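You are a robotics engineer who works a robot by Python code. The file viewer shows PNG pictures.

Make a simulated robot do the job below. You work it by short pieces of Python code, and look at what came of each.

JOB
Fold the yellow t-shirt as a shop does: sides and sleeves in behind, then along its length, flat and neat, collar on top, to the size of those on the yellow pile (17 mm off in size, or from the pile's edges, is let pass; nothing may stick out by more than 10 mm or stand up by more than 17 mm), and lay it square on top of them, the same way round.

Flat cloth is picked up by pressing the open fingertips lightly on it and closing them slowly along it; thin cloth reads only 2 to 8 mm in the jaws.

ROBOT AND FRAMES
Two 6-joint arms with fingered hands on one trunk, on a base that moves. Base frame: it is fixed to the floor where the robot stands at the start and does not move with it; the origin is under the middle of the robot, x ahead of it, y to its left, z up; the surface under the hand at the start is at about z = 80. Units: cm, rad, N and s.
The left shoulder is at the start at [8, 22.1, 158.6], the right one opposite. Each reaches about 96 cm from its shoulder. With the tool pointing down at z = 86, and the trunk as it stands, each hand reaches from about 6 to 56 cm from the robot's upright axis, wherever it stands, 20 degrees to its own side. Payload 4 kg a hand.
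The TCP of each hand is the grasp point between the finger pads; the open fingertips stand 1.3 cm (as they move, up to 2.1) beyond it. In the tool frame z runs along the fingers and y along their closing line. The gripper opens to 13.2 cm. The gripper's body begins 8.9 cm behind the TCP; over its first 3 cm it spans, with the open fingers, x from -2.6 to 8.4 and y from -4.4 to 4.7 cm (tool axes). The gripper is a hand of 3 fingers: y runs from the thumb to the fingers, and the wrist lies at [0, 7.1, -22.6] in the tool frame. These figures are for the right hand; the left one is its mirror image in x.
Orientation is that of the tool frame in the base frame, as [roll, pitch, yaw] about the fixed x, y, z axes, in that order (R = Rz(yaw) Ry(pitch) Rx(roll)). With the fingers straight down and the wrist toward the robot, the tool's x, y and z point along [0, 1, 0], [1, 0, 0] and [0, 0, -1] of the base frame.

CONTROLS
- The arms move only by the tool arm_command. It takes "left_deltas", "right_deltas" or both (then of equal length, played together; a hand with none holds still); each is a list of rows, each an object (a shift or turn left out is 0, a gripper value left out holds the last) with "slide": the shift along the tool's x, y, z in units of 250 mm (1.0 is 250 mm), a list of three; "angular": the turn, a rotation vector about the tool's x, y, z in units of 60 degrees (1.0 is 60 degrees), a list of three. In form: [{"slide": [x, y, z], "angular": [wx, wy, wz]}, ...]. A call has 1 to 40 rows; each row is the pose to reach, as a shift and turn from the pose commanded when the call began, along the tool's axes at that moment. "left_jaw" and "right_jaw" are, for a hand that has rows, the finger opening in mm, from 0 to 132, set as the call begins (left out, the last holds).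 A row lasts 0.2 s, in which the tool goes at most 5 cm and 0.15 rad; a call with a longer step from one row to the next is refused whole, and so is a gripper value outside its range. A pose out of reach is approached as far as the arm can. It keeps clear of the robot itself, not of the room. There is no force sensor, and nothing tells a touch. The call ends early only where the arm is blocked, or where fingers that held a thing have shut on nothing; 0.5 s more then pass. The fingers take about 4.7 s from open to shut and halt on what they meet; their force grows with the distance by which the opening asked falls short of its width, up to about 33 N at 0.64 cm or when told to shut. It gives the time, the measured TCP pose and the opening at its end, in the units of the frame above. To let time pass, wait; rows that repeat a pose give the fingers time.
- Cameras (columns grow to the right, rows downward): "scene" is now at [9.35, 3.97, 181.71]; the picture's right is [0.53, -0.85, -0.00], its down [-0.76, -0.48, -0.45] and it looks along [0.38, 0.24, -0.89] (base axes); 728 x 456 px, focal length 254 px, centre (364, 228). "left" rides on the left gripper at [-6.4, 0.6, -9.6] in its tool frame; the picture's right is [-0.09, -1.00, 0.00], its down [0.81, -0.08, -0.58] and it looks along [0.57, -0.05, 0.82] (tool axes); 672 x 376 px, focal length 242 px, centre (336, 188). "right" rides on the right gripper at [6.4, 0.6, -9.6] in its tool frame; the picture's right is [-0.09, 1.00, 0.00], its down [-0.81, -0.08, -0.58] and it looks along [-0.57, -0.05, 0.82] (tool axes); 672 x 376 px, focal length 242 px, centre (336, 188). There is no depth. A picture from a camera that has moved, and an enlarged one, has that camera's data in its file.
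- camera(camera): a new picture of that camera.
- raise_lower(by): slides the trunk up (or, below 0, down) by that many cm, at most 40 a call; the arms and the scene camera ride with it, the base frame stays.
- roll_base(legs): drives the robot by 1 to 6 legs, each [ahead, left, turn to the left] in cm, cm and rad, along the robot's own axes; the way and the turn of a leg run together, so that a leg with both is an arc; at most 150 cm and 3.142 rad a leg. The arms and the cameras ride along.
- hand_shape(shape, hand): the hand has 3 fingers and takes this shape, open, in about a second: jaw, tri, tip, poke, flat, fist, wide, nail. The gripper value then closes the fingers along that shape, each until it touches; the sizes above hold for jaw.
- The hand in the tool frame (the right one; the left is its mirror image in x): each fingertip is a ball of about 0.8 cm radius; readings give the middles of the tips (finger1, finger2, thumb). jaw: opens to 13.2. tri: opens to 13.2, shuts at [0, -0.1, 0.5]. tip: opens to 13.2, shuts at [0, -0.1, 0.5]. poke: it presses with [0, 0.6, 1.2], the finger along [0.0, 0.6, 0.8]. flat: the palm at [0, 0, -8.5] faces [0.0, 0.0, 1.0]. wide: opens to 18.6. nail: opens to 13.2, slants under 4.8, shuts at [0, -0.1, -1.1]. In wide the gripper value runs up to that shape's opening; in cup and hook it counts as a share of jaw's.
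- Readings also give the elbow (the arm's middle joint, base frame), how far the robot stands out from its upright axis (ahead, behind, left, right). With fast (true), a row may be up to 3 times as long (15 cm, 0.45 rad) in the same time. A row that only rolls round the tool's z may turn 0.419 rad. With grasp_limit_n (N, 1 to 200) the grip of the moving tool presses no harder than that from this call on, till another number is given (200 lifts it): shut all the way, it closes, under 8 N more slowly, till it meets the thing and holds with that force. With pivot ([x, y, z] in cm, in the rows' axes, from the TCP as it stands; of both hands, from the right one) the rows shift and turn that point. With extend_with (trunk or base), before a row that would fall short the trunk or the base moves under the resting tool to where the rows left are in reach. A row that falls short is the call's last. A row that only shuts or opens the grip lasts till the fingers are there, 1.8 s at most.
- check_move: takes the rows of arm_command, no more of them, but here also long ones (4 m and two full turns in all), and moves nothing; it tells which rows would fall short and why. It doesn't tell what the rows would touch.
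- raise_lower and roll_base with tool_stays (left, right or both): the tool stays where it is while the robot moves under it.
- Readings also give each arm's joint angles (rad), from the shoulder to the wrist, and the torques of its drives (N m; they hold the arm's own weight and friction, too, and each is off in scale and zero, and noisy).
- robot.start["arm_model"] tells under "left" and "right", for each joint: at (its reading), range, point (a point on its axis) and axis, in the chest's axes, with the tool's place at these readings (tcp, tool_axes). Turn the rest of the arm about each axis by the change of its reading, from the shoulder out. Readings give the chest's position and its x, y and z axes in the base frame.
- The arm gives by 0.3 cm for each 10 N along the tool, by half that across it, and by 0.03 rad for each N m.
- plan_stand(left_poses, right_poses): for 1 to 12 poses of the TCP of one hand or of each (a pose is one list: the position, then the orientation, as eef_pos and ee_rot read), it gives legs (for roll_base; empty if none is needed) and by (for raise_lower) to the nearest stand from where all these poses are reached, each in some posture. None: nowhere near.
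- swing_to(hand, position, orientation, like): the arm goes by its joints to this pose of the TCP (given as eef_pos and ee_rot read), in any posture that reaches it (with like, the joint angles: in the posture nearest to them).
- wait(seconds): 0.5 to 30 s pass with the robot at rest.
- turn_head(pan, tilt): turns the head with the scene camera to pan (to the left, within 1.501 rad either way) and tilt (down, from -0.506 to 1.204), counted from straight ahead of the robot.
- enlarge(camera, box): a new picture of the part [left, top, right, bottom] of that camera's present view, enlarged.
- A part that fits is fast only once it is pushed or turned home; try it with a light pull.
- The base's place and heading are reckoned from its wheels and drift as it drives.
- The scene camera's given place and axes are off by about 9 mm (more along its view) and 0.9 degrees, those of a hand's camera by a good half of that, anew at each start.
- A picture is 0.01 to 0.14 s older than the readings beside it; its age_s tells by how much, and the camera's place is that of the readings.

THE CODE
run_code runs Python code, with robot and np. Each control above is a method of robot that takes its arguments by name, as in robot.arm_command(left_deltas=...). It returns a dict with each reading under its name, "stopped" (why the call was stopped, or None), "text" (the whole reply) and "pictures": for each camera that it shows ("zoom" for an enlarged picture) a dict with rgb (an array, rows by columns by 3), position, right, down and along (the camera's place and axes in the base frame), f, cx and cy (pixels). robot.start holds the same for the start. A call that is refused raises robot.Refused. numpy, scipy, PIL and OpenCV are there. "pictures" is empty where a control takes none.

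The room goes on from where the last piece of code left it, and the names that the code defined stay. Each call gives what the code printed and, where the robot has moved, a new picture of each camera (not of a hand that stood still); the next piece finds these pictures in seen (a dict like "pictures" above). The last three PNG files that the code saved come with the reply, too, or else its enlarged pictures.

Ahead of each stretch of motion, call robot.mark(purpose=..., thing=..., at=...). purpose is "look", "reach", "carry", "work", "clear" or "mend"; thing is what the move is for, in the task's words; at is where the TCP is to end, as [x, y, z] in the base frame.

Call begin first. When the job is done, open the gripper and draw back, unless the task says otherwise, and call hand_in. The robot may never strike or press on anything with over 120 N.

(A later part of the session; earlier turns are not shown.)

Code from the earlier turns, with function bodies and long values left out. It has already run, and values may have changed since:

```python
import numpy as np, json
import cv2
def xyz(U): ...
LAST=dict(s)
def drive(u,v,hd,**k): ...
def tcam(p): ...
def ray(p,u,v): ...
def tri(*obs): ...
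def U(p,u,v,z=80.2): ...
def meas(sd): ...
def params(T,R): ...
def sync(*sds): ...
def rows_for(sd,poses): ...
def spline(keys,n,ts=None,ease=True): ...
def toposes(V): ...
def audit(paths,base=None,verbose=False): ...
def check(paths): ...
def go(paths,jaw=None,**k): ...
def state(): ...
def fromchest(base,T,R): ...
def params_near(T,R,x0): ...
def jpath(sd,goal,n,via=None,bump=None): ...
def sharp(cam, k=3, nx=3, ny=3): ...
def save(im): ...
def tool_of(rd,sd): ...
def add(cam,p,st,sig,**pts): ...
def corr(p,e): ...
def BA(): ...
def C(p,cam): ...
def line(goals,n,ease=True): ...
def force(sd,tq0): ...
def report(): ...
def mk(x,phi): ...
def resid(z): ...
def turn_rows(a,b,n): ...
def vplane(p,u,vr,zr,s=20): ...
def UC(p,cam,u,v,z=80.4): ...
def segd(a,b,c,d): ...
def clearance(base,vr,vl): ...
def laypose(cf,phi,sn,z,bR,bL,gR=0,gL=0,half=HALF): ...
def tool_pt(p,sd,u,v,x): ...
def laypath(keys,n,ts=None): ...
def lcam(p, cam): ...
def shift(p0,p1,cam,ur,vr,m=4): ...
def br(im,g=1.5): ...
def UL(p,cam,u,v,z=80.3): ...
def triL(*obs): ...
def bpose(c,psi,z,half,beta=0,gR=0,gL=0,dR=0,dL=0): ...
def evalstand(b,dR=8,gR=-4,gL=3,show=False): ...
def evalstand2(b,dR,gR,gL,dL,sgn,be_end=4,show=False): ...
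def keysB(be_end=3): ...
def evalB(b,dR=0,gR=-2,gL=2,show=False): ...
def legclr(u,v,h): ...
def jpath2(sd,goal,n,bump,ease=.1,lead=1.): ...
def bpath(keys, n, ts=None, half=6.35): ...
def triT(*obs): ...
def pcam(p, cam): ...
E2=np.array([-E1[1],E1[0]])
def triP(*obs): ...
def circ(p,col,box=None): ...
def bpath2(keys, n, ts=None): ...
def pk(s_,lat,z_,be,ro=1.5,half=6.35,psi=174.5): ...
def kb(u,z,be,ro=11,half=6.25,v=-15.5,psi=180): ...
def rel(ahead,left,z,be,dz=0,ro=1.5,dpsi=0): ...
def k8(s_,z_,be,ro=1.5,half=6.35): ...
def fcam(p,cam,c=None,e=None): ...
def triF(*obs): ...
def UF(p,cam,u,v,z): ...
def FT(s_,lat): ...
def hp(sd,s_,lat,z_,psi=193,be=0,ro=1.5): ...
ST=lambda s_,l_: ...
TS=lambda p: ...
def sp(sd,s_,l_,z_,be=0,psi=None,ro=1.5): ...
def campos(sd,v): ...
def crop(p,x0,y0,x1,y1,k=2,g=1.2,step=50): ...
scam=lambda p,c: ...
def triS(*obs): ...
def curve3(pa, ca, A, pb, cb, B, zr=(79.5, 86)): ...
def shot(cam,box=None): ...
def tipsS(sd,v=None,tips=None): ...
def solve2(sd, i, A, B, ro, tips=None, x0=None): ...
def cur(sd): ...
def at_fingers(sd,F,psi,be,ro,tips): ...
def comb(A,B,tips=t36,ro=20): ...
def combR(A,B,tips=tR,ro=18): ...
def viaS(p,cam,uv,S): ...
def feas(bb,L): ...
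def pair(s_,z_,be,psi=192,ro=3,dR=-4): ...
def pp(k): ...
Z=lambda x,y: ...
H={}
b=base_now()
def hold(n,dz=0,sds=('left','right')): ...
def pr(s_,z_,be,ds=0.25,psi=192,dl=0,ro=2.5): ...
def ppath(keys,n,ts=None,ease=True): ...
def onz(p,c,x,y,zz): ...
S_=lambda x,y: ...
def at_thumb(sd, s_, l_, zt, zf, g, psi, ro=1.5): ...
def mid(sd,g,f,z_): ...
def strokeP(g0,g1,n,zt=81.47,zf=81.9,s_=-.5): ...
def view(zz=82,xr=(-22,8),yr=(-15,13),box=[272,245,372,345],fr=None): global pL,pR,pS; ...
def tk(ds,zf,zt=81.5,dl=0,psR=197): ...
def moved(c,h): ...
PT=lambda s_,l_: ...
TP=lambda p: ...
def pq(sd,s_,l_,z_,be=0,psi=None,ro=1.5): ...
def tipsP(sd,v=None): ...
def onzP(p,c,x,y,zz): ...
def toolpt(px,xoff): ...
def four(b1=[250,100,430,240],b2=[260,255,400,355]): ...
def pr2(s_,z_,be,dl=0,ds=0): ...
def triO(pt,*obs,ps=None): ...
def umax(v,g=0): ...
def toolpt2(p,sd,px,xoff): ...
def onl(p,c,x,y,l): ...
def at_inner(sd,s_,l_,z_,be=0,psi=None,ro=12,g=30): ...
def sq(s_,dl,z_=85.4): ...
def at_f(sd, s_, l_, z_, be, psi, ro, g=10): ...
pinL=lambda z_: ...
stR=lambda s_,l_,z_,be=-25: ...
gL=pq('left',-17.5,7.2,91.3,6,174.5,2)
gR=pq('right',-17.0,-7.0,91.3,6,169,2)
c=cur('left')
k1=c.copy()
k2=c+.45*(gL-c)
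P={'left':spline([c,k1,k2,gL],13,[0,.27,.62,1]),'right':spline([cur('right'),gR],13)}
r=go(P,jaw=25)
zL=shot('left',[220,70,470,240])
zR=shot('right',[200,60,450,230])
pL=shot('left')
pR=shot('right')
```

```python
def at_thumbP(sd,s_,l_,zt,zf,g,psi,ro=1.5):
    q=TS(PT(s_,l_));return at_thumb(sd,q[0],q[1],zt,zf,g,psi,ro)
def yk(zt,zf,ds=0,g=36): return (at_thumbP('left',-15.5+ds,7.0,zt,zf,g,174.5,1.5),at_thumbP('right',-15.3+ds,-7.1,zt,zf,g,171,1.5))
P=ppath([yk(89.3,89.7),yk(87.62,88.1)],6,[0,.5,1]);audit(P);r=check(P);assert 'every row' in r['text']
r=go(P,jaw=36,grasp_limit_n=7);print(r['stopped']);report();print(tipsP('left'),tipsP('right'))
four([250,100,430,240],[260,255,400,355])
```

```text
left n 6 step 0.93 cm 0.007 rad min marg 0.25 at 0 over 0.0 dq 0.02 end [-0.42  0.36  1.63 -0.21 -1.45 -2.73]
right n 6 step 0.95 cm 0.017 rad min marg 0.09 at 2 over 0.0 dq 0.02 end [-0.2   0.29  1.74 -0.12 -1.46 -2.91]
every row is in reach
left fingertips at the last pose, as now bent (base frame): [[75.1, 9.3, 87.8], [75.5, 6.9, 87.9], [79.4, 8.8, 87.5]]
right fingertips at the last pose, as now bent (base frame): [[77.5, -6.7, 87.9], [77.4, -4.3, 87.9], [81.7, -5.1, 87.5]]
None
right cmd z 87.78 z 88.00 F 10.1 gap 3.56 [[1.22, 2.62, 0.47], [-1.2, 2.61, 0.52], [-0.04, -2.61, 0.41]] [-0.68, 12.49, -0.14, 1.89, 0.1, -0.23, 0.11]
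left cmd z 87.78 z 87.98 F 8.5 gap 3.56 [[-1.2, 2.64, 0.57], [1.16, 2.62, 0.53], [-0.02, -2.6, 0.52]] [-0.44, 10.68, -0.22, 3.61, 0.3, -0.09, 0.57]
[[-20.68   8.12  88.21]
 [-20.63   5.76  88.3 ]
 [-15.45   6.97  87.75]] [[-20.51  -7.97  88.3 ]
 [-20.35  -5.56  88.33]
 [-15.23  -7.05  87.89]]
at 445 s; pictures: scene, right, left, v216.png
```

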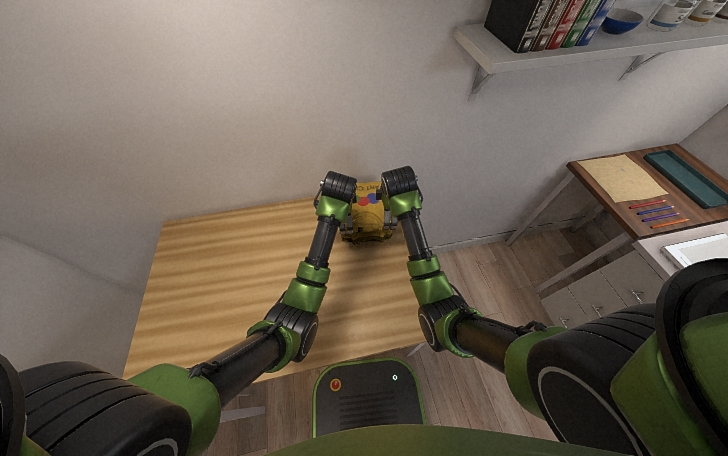

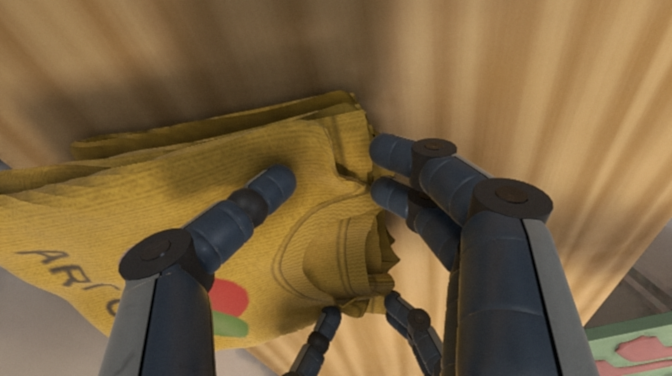

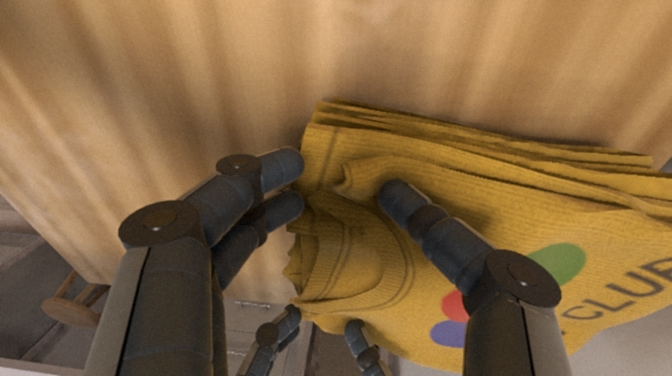

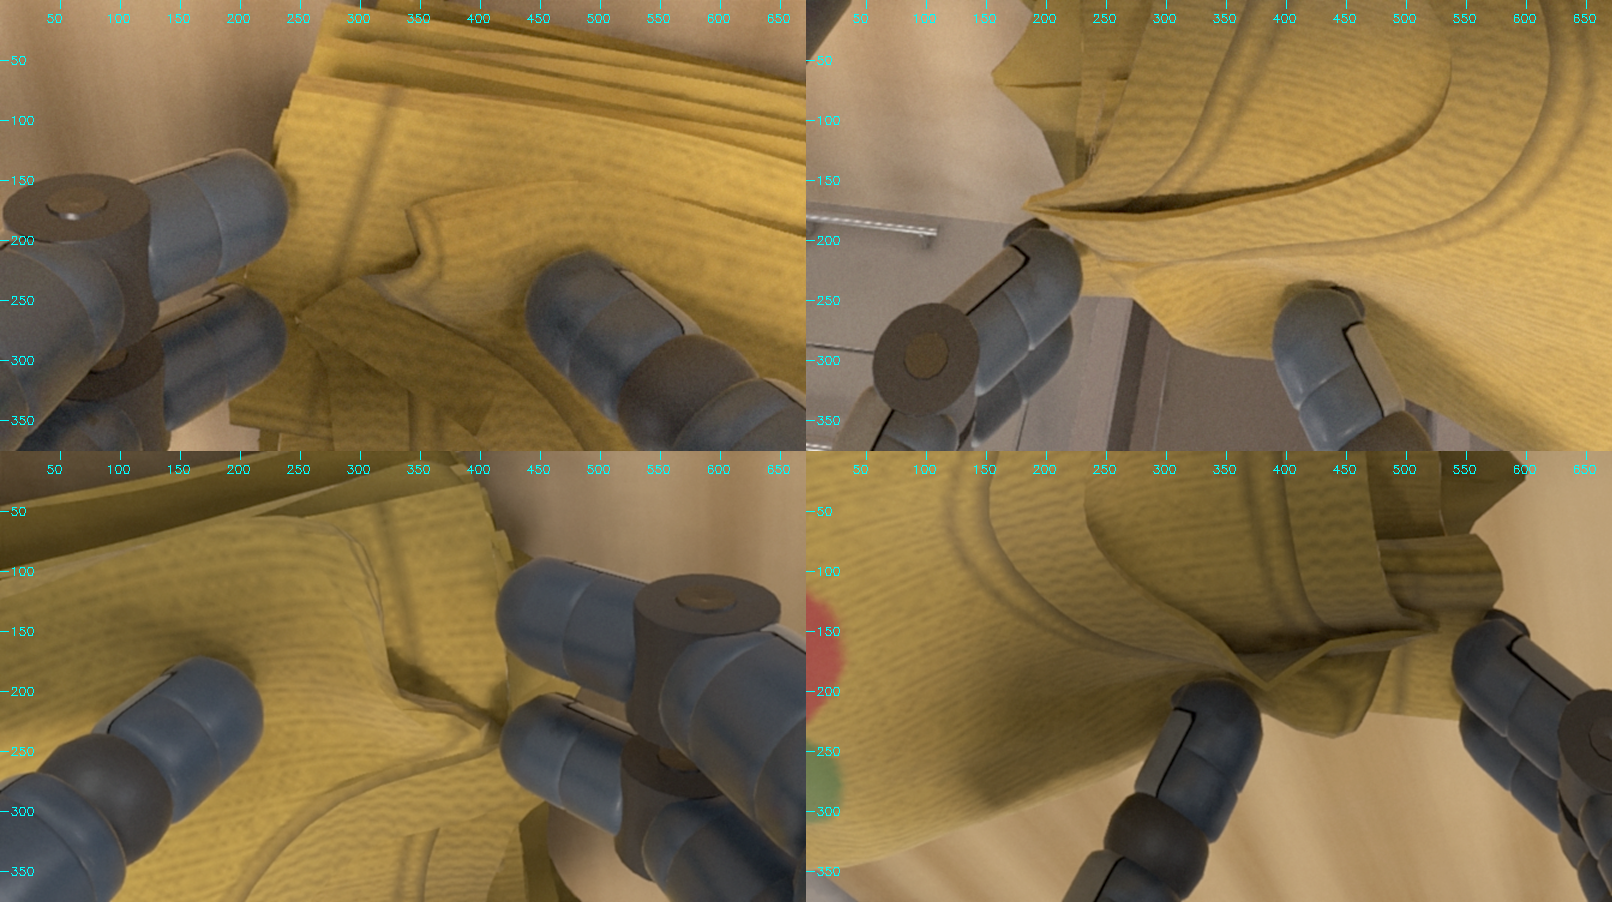

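```python
A=lambda k,x,y:(H[k],k.rstrip('2'),x,y)
print('L corner',triP(A('left',340,173),A('right2',462,230)))
print('L rib junction',triP(A('left',302,230),A('right2',487,165)))
print('L tip',triP(A('left',247,268),A('right2',528,147)))
print('L flap hem inner',triP(A('left',192,352),A('right2',558,70)))
print('R rib junction',triP(A('right',405,232),A('left2',238,217)))
print('R edge',triP(A('right',327,195),A('left2',272,246)))
print('R corner',triP(A('right',290,70),A('left2',305,282)))
```

```text
L corner (array([-18.06,   8.4 ,  87.71]), 0.04)
L rib junction (array([-18.77,   6.68,  87.19]), 0.08)
L tip (array([-19.74,   5.74,  87.47]), 0.04)
L flap hem inner (array([-20.69,   3.11,  87.49]), 0.15)
R rib junction (array([-19.44,  -5.76,  87.81]), 0.03)
R edge (array([-18.36,  -6.91,  87.75]), 0.26)
R corner (array([-17.82,  -9.29,  87.33]), 0.07)
at 445 s; pictures: none, as the robot has not moved
```

```python
view()
```

```text
at 445 s; pictures: v217.png
```

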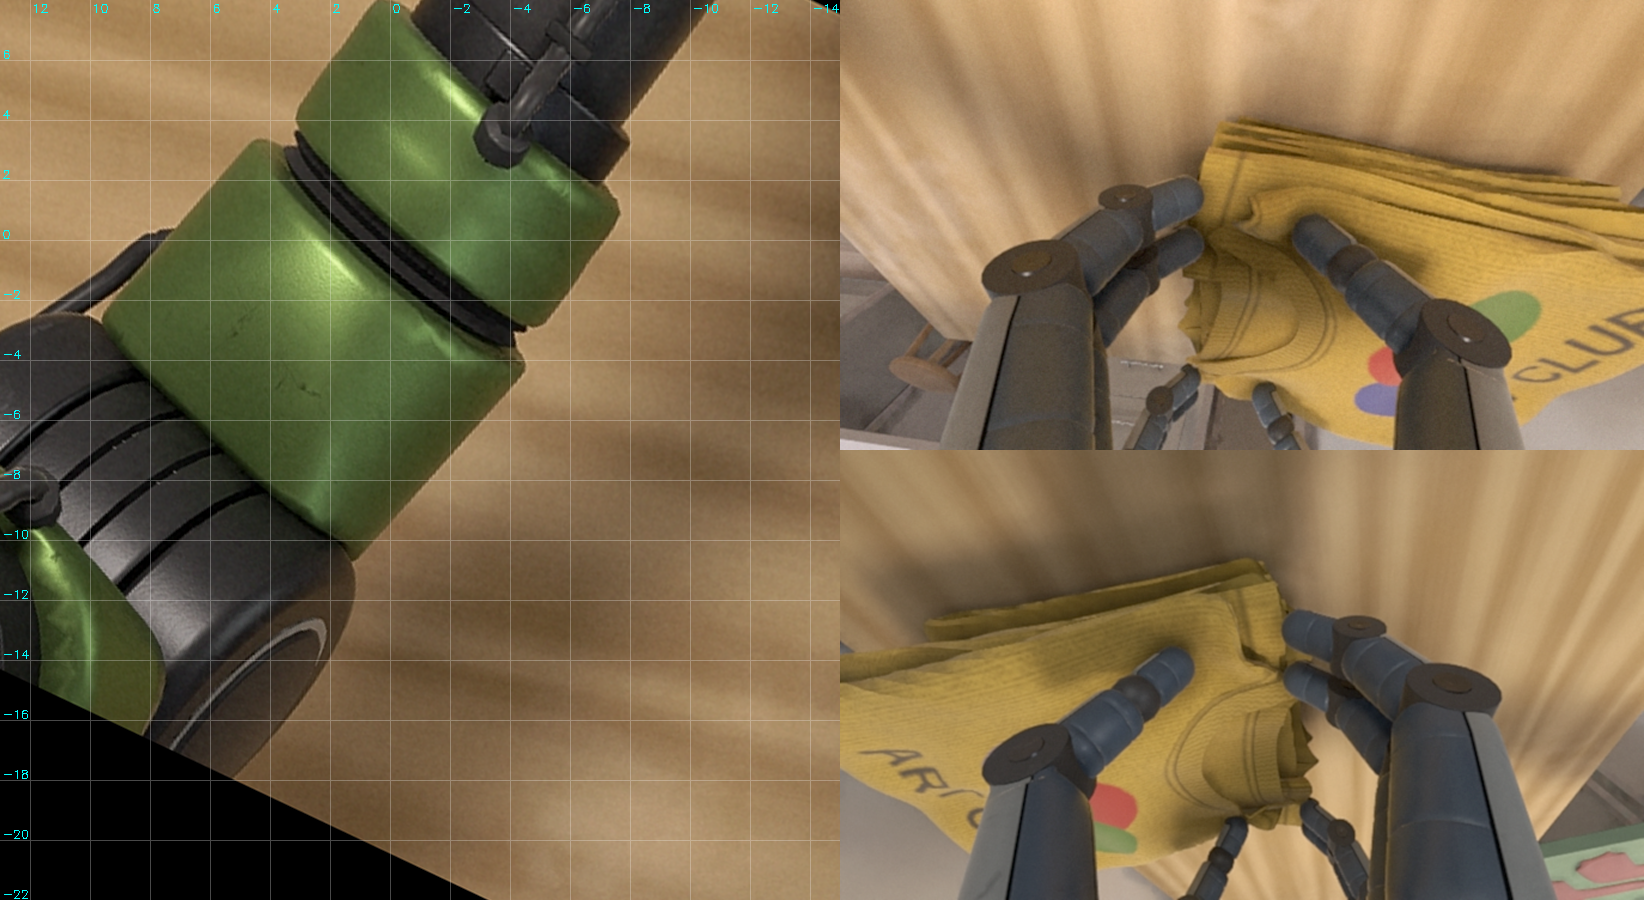

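```python
four([230,60,470,220],[400,100,672,260])
print(tipsP('left'),tipsP('right'))
report()
print(LAST['time'] if 'time' in LAST else LAST.keys())
```

```text
[[-20.68   8.12  88.21]
 [-20.63   5.76  88.3 ]
 [-15.45   6.97  87.75]] [[-20.51  -7.97  88.3 ]
 [-20.35  -5.56  88.33]
 [-15.23  -7.05  87.89]]
right cmd z 87.78 z 88.00 F 10.1 gap 3.56 [[1.22, 2.62, 0.47], [-1.2, 2.61, 0.52], [-0.04, -2.61, 0.41]] [-0.68, 12.49, -0.14, 1.89, 0.1, -0.23, 0.11]
left cmd z 87.78 z 87.98 F 8.5 gap 3.56 [[-1.2, 2.64, 0.57], [1.16, 2.62, 0.53], [-0.02, -2.6, 0.52]] [-0.44, 10.68, -0.22, 3.61, 0.3, -0.09, 0.57]
dict_keys(['stopped', 'text', 'time_s', 'left_eef_pos', 'left_ee_rot', 'left_finger_gap', 'left_shape', 'left_fingertips', 'left_joint angles', 'left_joint torques', 'left_elbow', 'right_eef_pos', 'right_ee_rot', 'right_finger_gap', 'right_shape', 'right_fingertips', 'right_joint angles', 'right_joint torques', 'right_elbow', "left joints allow a turn about the tool's z of", "right joints allow a turn about the tool's z of", 'trunk travel left (down, up)', 'robot x, y, heading', 'stands out', 'chest position', 'chest axes', 'head pan, tilt', 'pictures'])
at 445 s; pictures: v218.png
```

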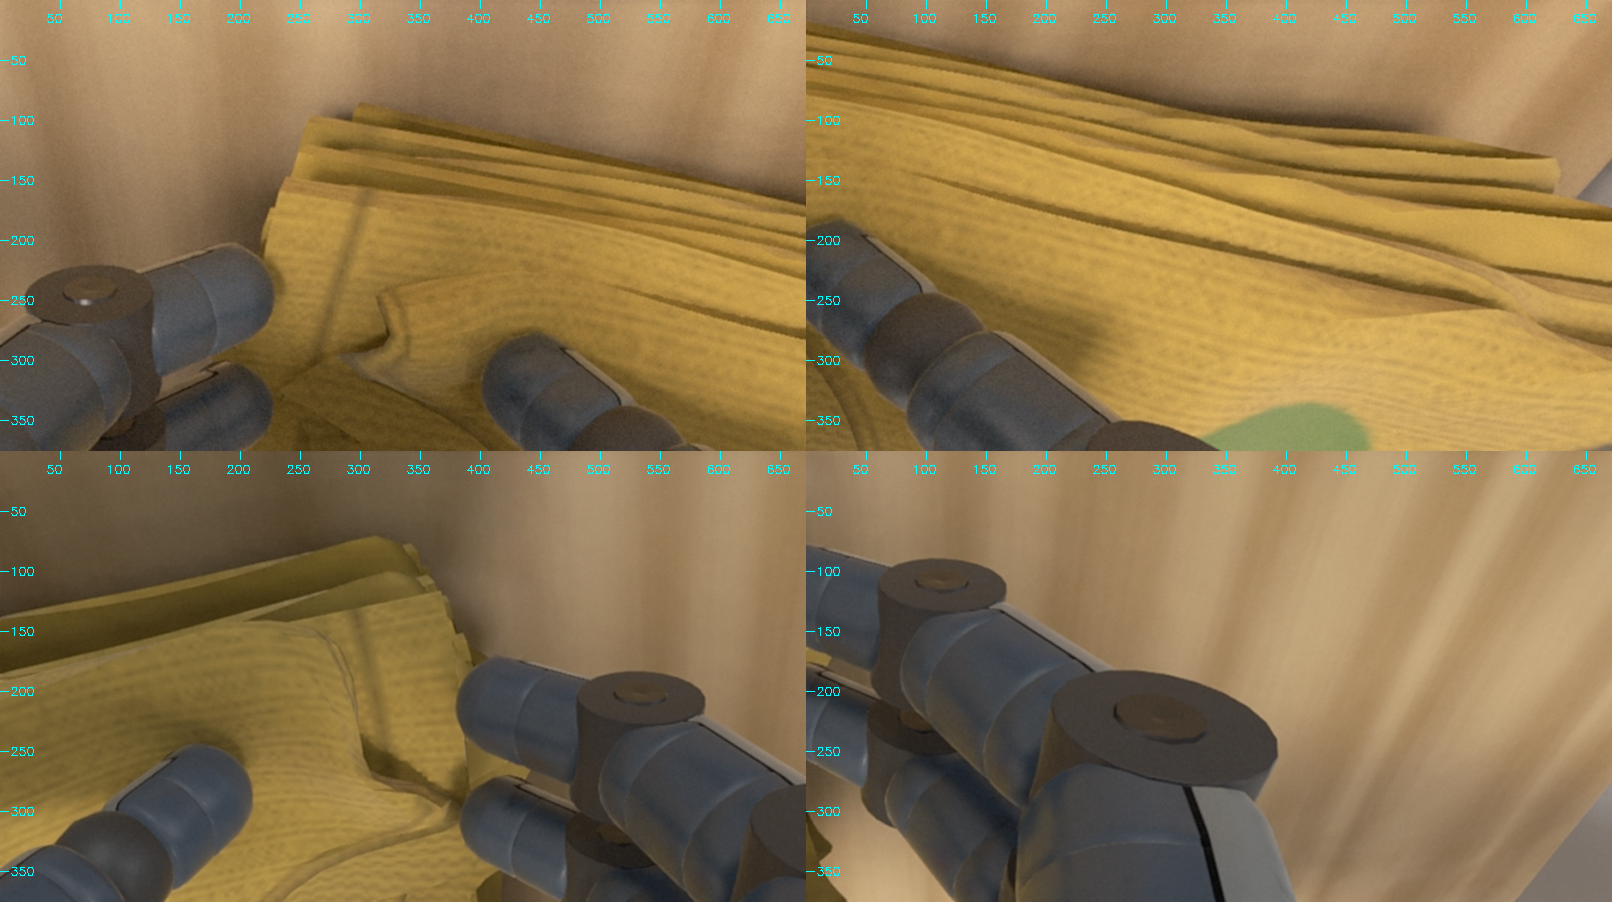

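```python
pL0,pR0=shot('left'),shot('right')
kL=at_thumbP('left',-15.5-1.1,7.0+.4,87.62,88.1,36,174.5,1.5);kR=at_thumbP('right',-15.3-.45,-7.1+.4,87.62,88.1,36,171,1.5)
P=ppath([(kL,kR)],5)
audit(P);r=check(P);print(r['text'][:200] if r else r)
assert 'every row' in r['text']
robot.mark(purpose='work',thing='yellow t-shirt',at=[float(x) for x in xyz(kL[:3])])
r=go(P);print(r['stopped']);report();print(tipsP('left'),tipsP('right'))
pL1,pR1=shot('left'),shot('right')
save(np.vstack([np.hstack([cv2.resize(br(q['rgb'],1.3),(840,470),interpolation=cv2.INTER_CUBIC) for q in pr]) for pr in ((pL0,pL1),(pR0,pR1))]))
```

```text
left n 5 step 0.37 cm 0.000 rad min marg 0.27 at 4 over 0.0 dq 0.01 end [-0.42  0.33  1.68 -0.22 -1.47 -2.73]
right n 5 step 0.19 cm 0.000 rad min marg 0.09 at 0 over 0.0 dq 0.00 end [-0.21  0.28  1.76 -0.12 -1.46 -2.9 ]
every row is in reach
left fingertips at the last pose, as now bent (base frame): [[73.3, 9.4, 87.8], [73.7, 7.1, 88.0], [78.7, 9.0, 87.4]]
right fingertips at the last pose, as now bent (base frame): [[76.5, -6.4, 87.9], [76.3, -4.0, 88.0], [81.6, -4.7, 87.5]]
every row is in reach
left fingertips at the last pose, as now bent (base frame): [[73.3, 9.4, 87.8], [73.7, 7.1, 88.0], [78.7, 9.0, 87.4]]
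right fingertips at the last pose, as now bent (base frame):
None
right cmd z 87.78 z 88.06 F 11.9 gap 3.59 [[1.22, 2.62, 0.47], [-1.2, 2.61, 0.52], [0.02, -2.84, 0.46]] [-3.06, 11.43, -0.36, 1.57, 0.91, -0.53, 0.42]
left cmd z 87.78 z 88.07 F 12.9 gap 3.64 [[-1.2, 2.64, 0.57], [1.16, 2.62, 0.53], [0.05, -2.94, 0.44]] [0.26, 7.55, -0.22, 3.25, 0.17, -1.65, 0.35]
[[-21.55   8.41  88.28]
 [-21.51   6.05  88.38]
 [-15.98   7.18  87.9 ]] [[-20.85  -7.79  88.35]
 [-20.68  -5.37  88.37]
 [-15.35  -6.96  87.89]]
at 447 s; pictures: scene, right, left, v219.png
```

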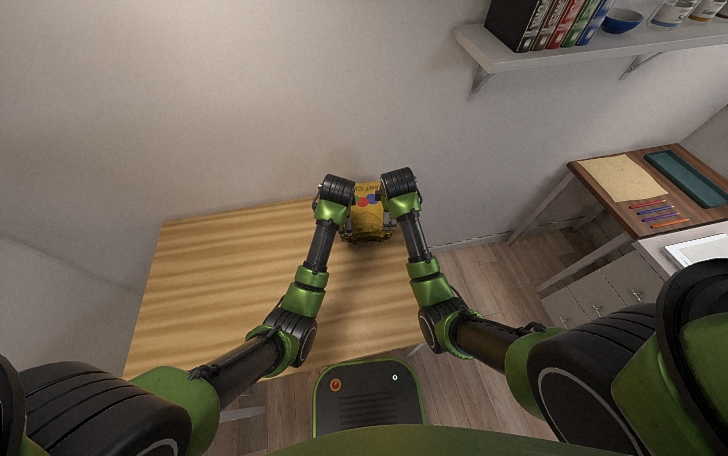

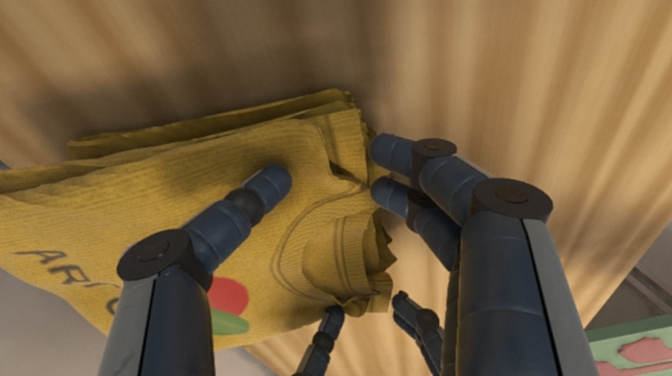

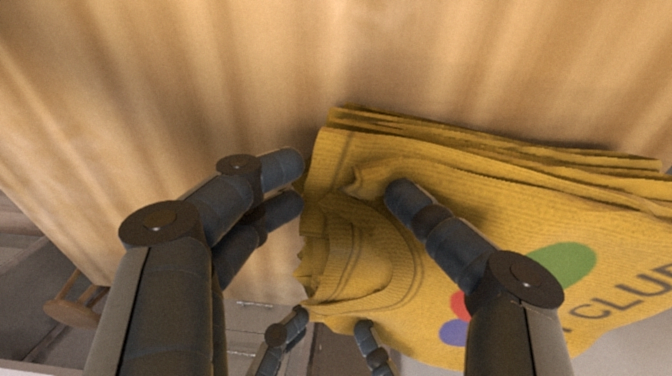

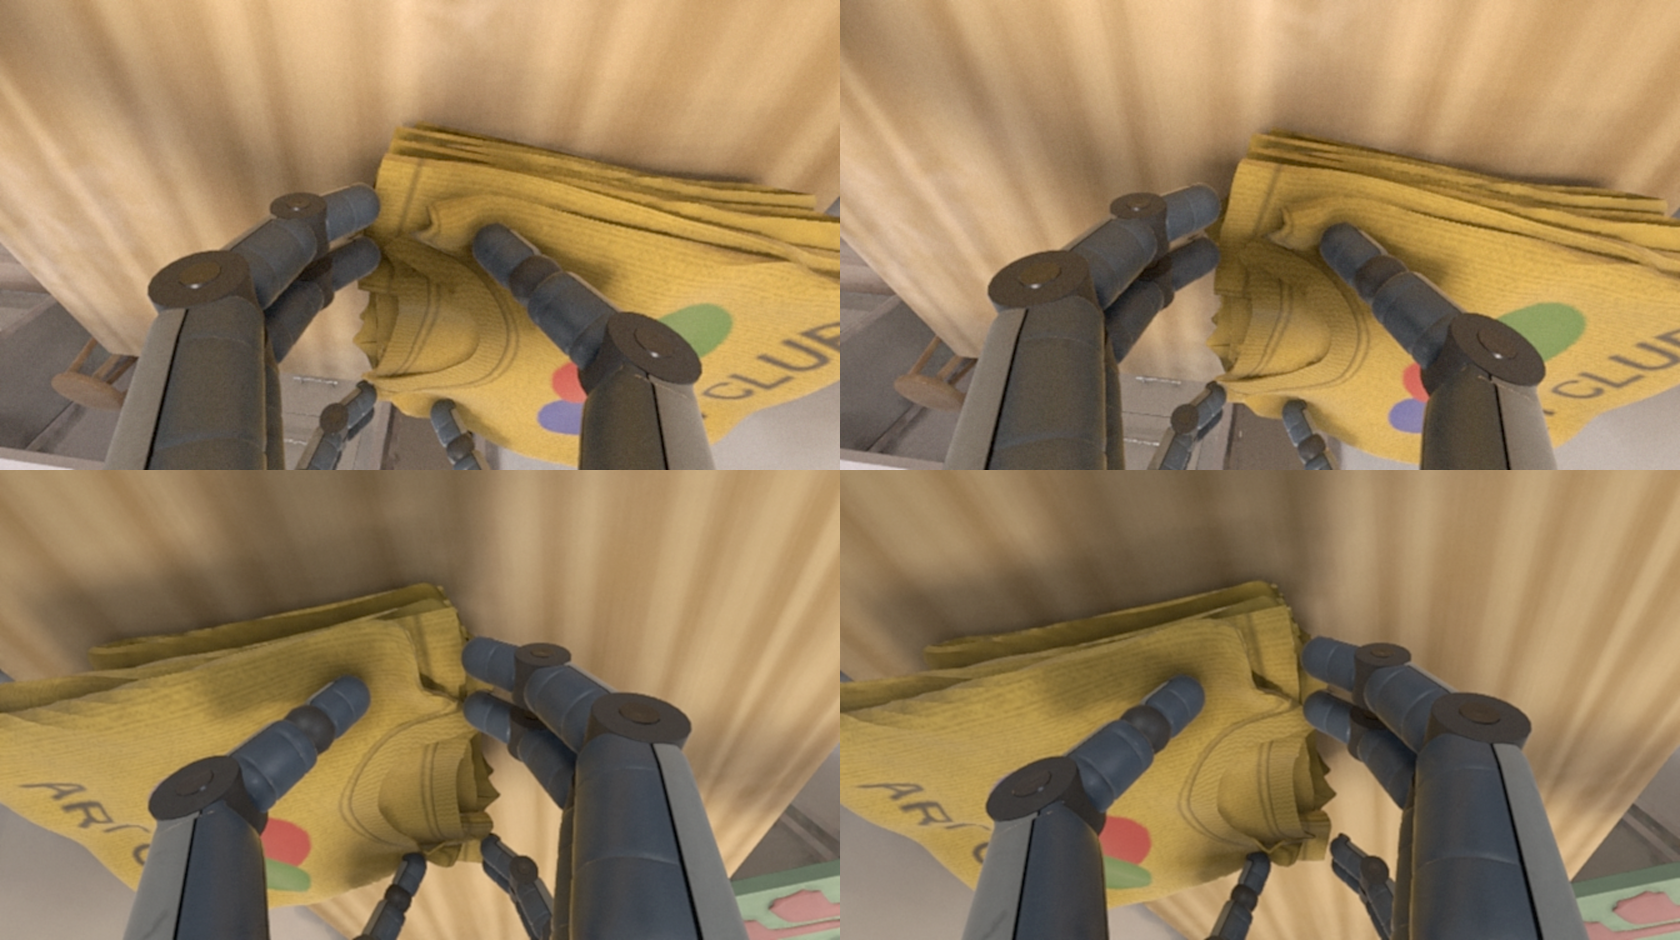

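```python
def track(pa,pb,cam,pts,w=9,sr=22):
    ga=cv2.resize(cv2.cvtColor(np.ascontiguousarray(pa['rgb']),cv2.COLOR_RGB2GRAY),None,fx=4,fy=4,interpolation=cv2.INTER_CUBIC).astype(np.float32)
    gb=cv2.resize(cv2.cvtColor(np.ascontiguousarray(pb['rgb']),cv2.COLOR_RGB2GRAY),None,fx=4,fy=4,interpolation=cv2.INTER_CUBIC).astype(np.float32)
    for name,x,y,z in pts:
        X,Y=int(x*4),int(y*4);W=w*4;S=sr*4
        t=ga[Y-W:Y+W,X-W:X+W];x0,y0=max(X-W-S,0),max(Y-W-S//2,0);im=gb[y0:Y+W+S//2,x0:X+W+S]
        m=cv2.matchTemplate(im,t,cv2.TM_CCOEFF_NORMED);_,mx,_,(ix,iy)=cv2.minMaxLoc(m)
        xb,yb=(x0+ix+W)/4,(y0+iy+W)/4
        A=np.array(onzP(pa,cam,x,y,z))[:2];B=np.array(onzP(pb,cam,xb,yb,z))[:2]
        print('%-16s'%name,'%.2f'%mx,(round(xb,1),round(yb,1)),A.round(2),'->',B.round(2),'d',(B-A).round(2))
save(np.vstack([crop(pL0,260,70,672,250,k=4,g=1.35),crop(pL1,260,70,672,250,k=4,g=1.35)]))
```

```text
at 447 s; pictures: v220.png
```

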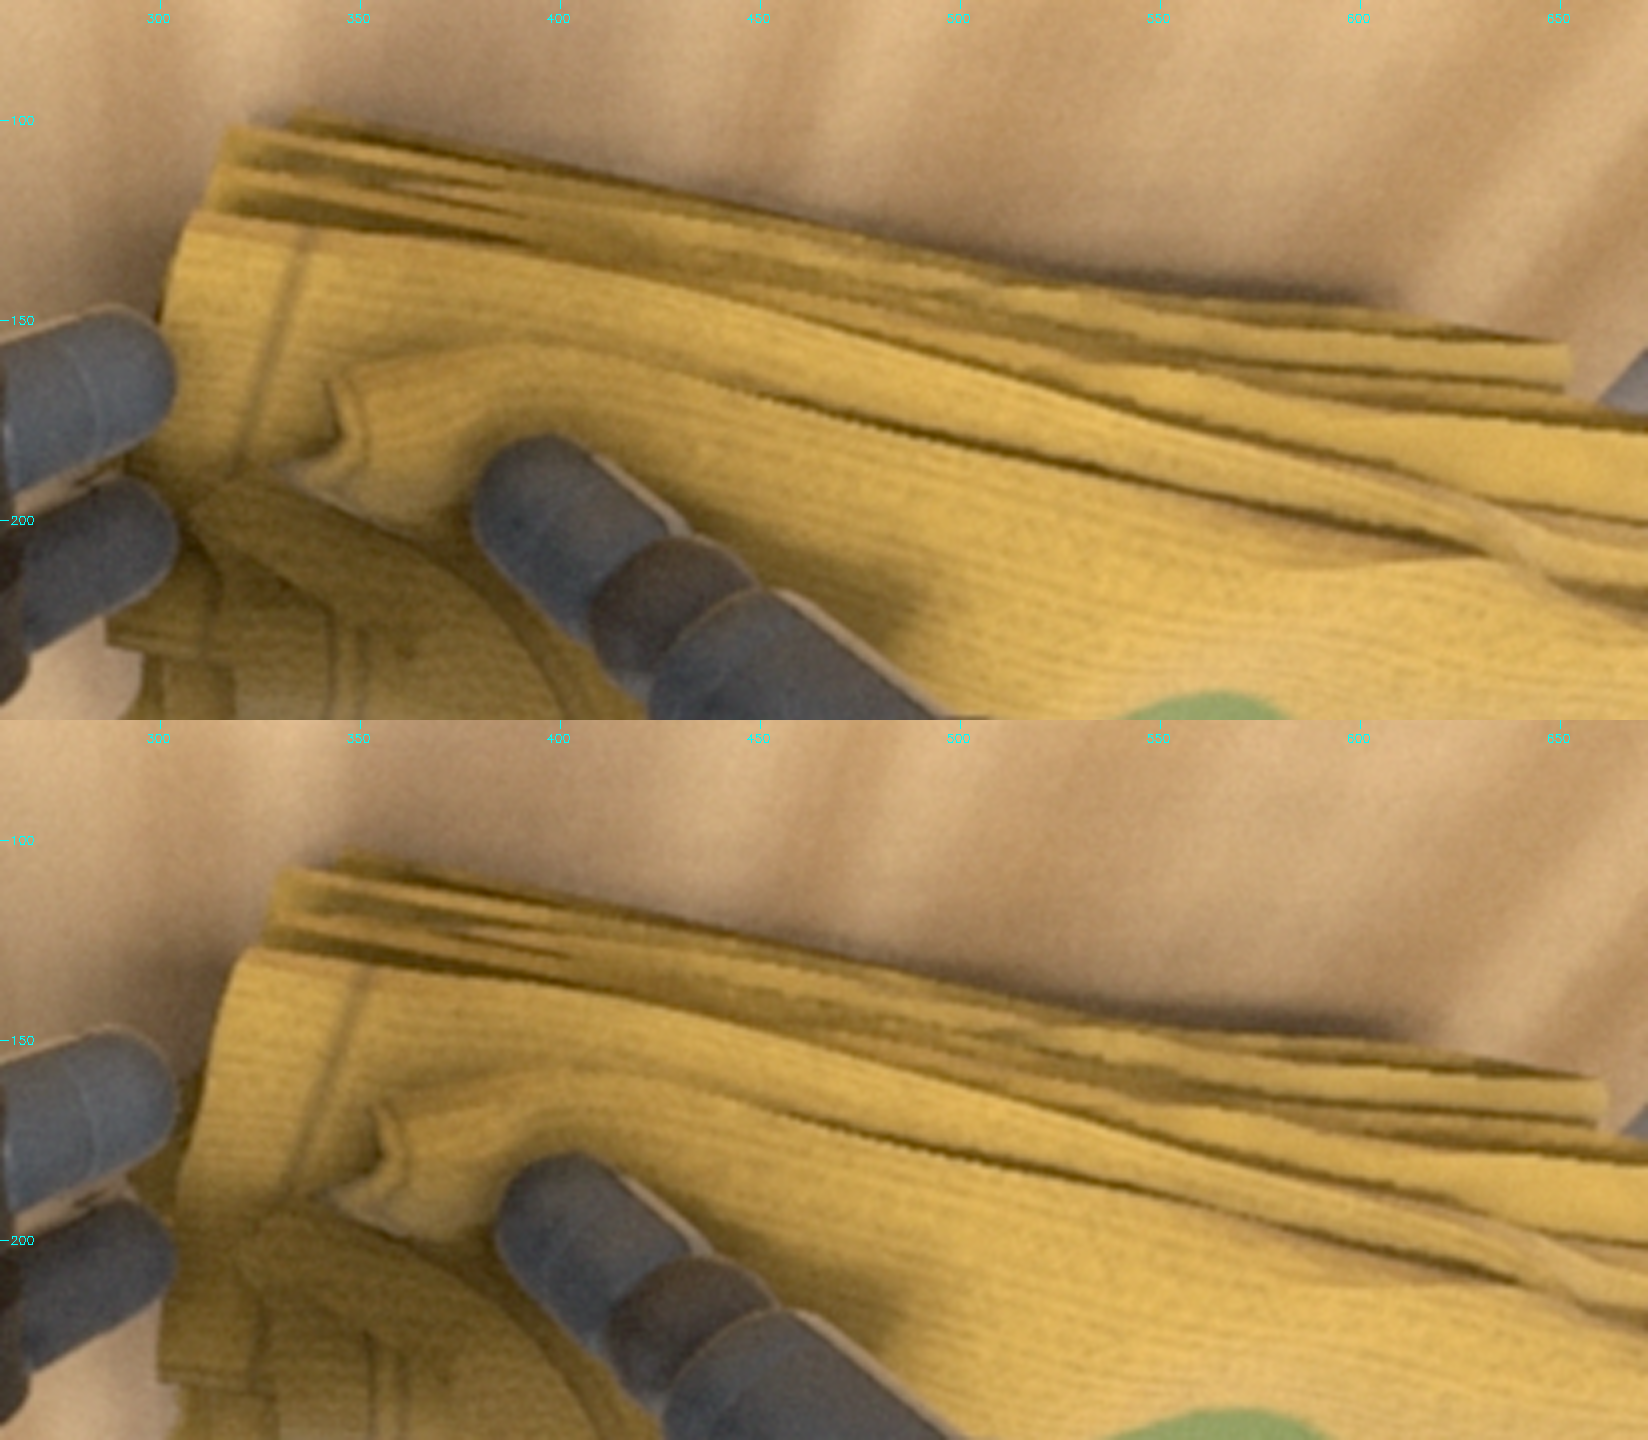

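```python
LP=[('my hem corner',310,126,87.0),('my shoulder',343,172,87.7),('my kink',335,187,87.8),('green',560,250,88.1),('my side fold',632,208,88),('pile3 corner',318,104,82.5),('pile bottom c',336,99,80.5),('pile far corner',648,160,81.5),('pile2 near',316,115,84.5)]
track(pL0,pL1,'left',LP,w=7)
save(np.vstack([crop(pR0,0,70,412,250,k=4,g=1.45),crop(pR1,0,70,412,250,k=4,g=1.45)]))
```

```text
my hem corner    0.96 (322.8, 129.8) [-19.8    9.76] -> [-20.07   9.9 ] d [-0.27  0.14]
my shoulder      0.96 (353.5, 173.2) [-17.97   7.99] -> [-18.33   8.21] d [-0.36  0.22]
my kink          0.95 (346.0, 187.5) [-18.26   7.11] -> [-18.58   7.38] d [-0.32  0.27]
green            0.90 (546.2, 253.0) [-6.33  5.54] -> [-7.5   5.25] d [-1.17 -0.29]
my side fold     0.94 (639.8, 210.2) [-5.06  8.58] -> [-5.32  8.65] d [-0.26  0.07]
pile3 corner     0.93 (335.0, 97.2) [-20.17   9.39] -> [-20.    10.17] d [0.17 0.78]
pile bottom c    0.95 (345.2, 103.8) [-19.24   9.28] -> [-19.39   9.26] d [-0.15 -0.02]
pile far corner  0.95 (656.8, 164.0) [1.62 8.55] -> [1.76 8.48] d [ 0.14 -0.07]
pile2 near       0.77 (334.8, 110.8) [-19.94   9.41] -> [-19.78  10.02] d [0.16 0.61]
at 447 s; pictures: v221.png
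```

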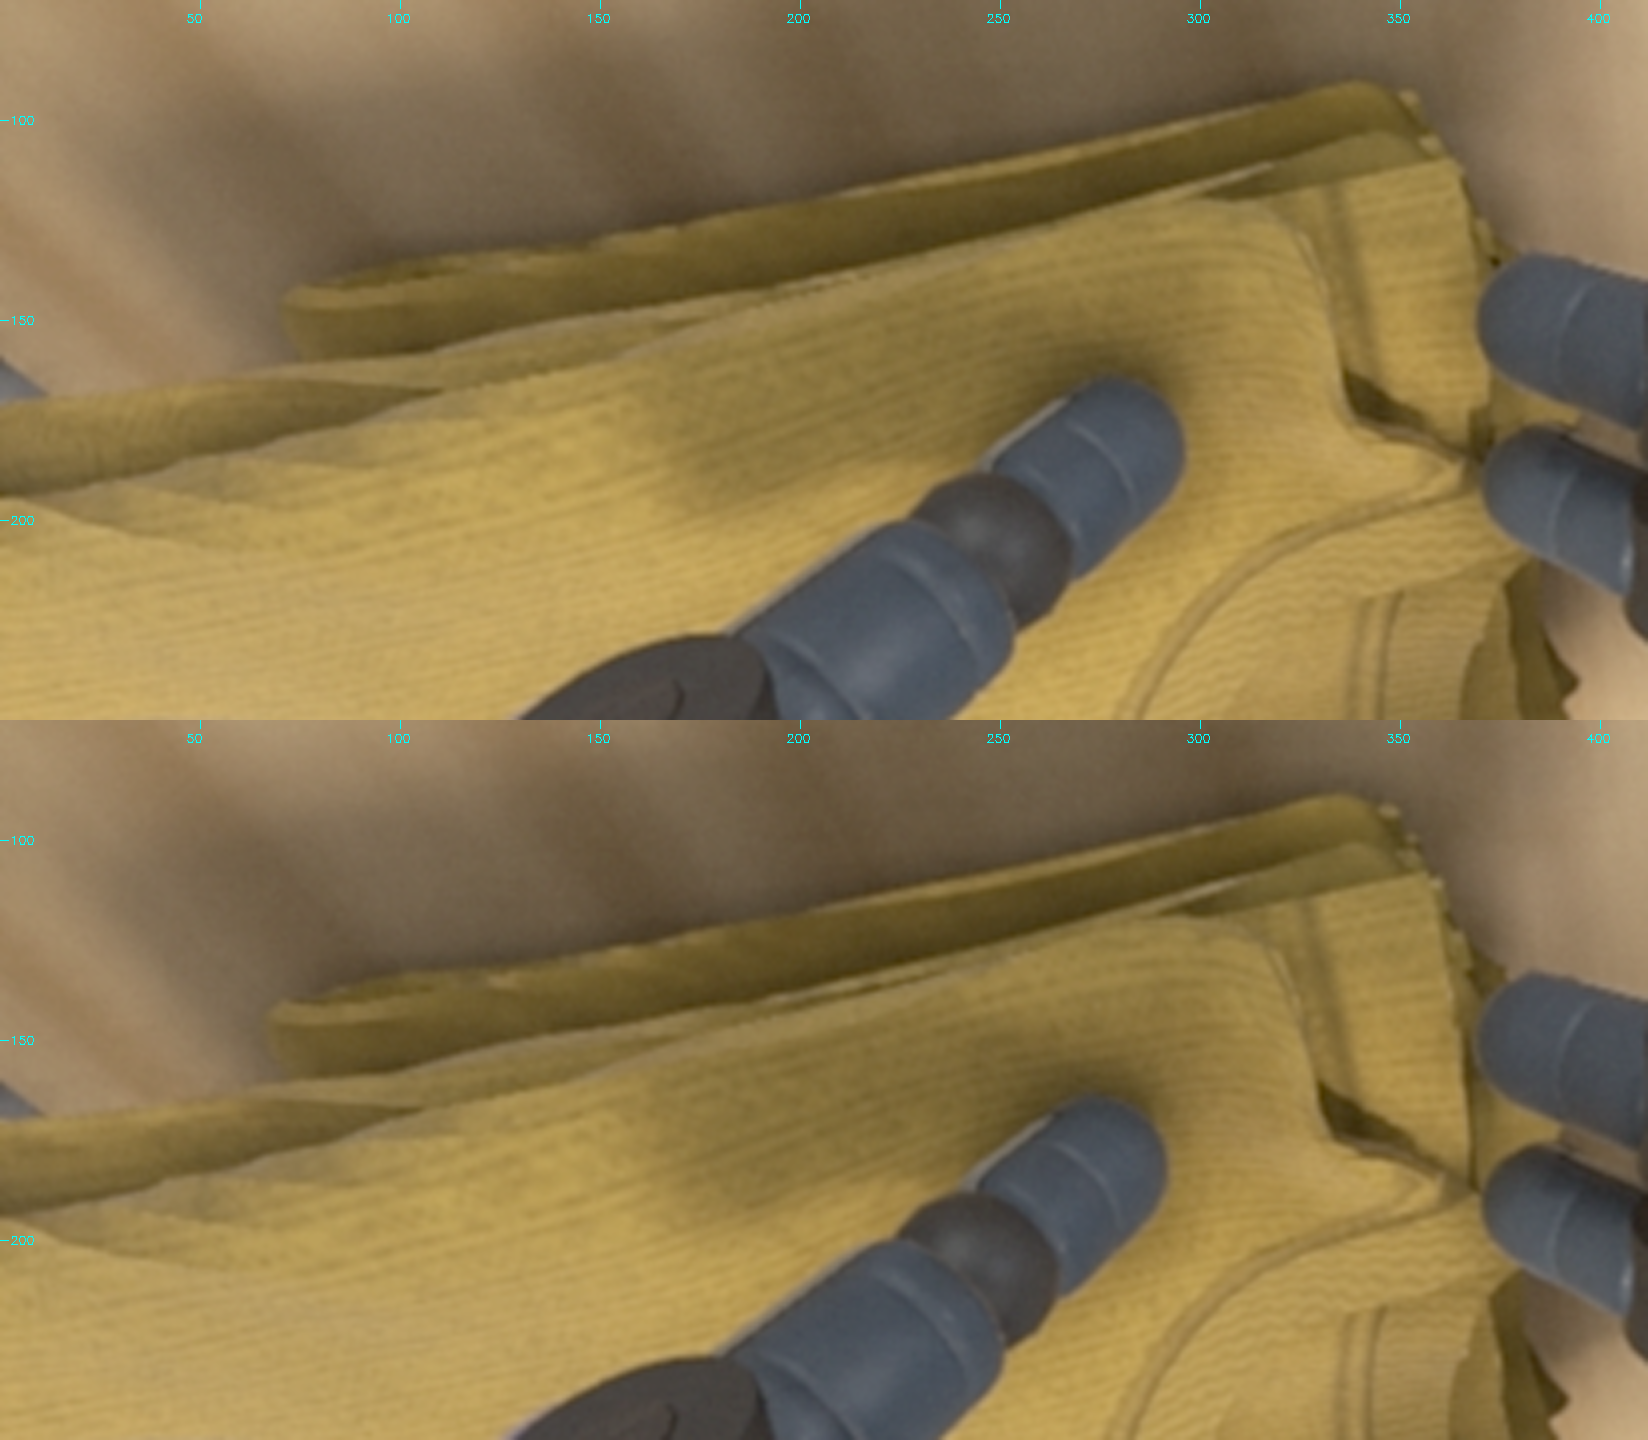

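```python
kL=at_thumbP('left',-15.5-1.55,7.0+.45,87.75,88.23,36,174.5,1.5);kR=at_thumbP('right',-15.3-.85,-7.1+.5,87.75,88.23,36,171,1.5)
P=ppath([(kL,kR)],4)
r=check(P);assert 'every row' in r['text']
robot.mark(purpose='work',thing='yellow t-shirt',at=[float(x) for x in xyz(kL[:3])])
r=go(P);print(r['stopped']);report();print(tipsP('left'),tipsP('right'))
pL2,pR2=shot('left'),shot('right')
LP=[('my hem corner',310,126,87.0),('my shoulder',343,172,87.7),('my kink',335,187,87.8),('my side fold',632,208,88),('pile far corner',648,160,81.5)]
track(pL0,pL2,'left',LP,w=9,sr=28)
RP=[('my hem corner',361,112,87.0),('my shoulder',322,128,87.4),('my notch',338,168,87.5),('my tip',366,186,87.6),('my side fold',108,166,88),('pile far corner',73,144,81),('pile near',341,93,81)]
track(pR0,pR2,'right',RP,w=9,sr=24)
save(np.vstack([crop(pL2,260,70,672,250,k=4,g=1.35),crop(pR2,0,70,412,250,k=4,g=1.45)]))
```

```text
every row is in reach
left fingertips at the last pose, as now bent (base frame): [[72.9, 9.4, 87.9], [73.3, 7.1, 88.1], [78.5, 9.1, 87.4]]
right fingertips at the last pose, as now bent (base frame): [[76.1, -6.3, 88.1], [75.9, -3.9, 88.1], [81.4, -4.7, 87.5]]
None
right cmd z 87.91 z 88.09 F 10.0 gap 3.59 [[1.22, 2.62, 0.47], [-1.2, 2.61, 0.52], [-0.01, -2.85, 0.48]] [-1.71, 12.31, -0.25, 2.42, 0.55, -0.61, 0.17]
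left cmd z 87.91 z 88.05 F 9.1 gap 3.46 [[-1.2, 2.64, 0.57], [1.16, 2.62, 0.53], [-0.1, -2.57, 0.41]] [-0.38, 9.83, -0.17, 4.24, 0.27, -0.86, 0.45]
[[-22.13   8.55  88.28]
 [-22.09   6.19  88.37]
 [-16.92   7.47  87.92]] [[-21.24  -7.58  88.4 ]
 [-21.08  -5.17  88.42]
 [-15.73  -6.69  87.88]]
my hem corner    0.95 (320.8, 131.5) [-19.8    9.76] -> [-20.75   9.93] d [-0.95  0.17]
my shoulder      0.85 (346.5, 172.0) [-17.97   7.99] -> [-19.26   8.37] d [-1.29  0.38]
my kink          0.86 (337.8, 187.8) [-18.26   7.11] -> [-19.58   7.43] d [-1.32  0.32]
my side fold     0.92 (641.0, 207.2) [-5.06  8.58] -> [-6.16  9.04] d [-1.1   0.46]
pile far corner  0.85 (663.0, 169.0) [1.62 8.55] -> [1.54 8.45] d [-0.08 -0.1 ]
my hem corner    0.94 (348.0, 106.8) [-19.75  -9.47] -> [-19.93  -9.4 ] d [-0.18  0.07]
my shoulder      0.91 (309.8, 124.5) [-17.83  -9.23] -> [-18.06  -9.07] d [-0.23  0.16]
my notch         0.96 (329.0, 164.2) [-18.22  -7.02] -> [-18.55  -6.88] d [-0.33  0.14]
my tip           0.89 (370.8, 193.2) [-19.52  -5.62] -> [-20.5   -4.59] d [-0.98  1.03]
my side fold     0.77 (132.0, 174.0) [-8.4  -9.66] -> [-9.75 -8.63] d [-1.35  1.03]
pile far corner  0.94 (58.8, 140.0) [-0.62 -8.95] -> [-0.66 -8.95] d [-0.04  0.  ]
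pile near        0.86 (329.2, 89.0) [-19.41  -8.8 ] -> [-19.42  -8.79] d [-0.01  0.01]
at 448 s; pictures: scene, right, left, v222.png
```

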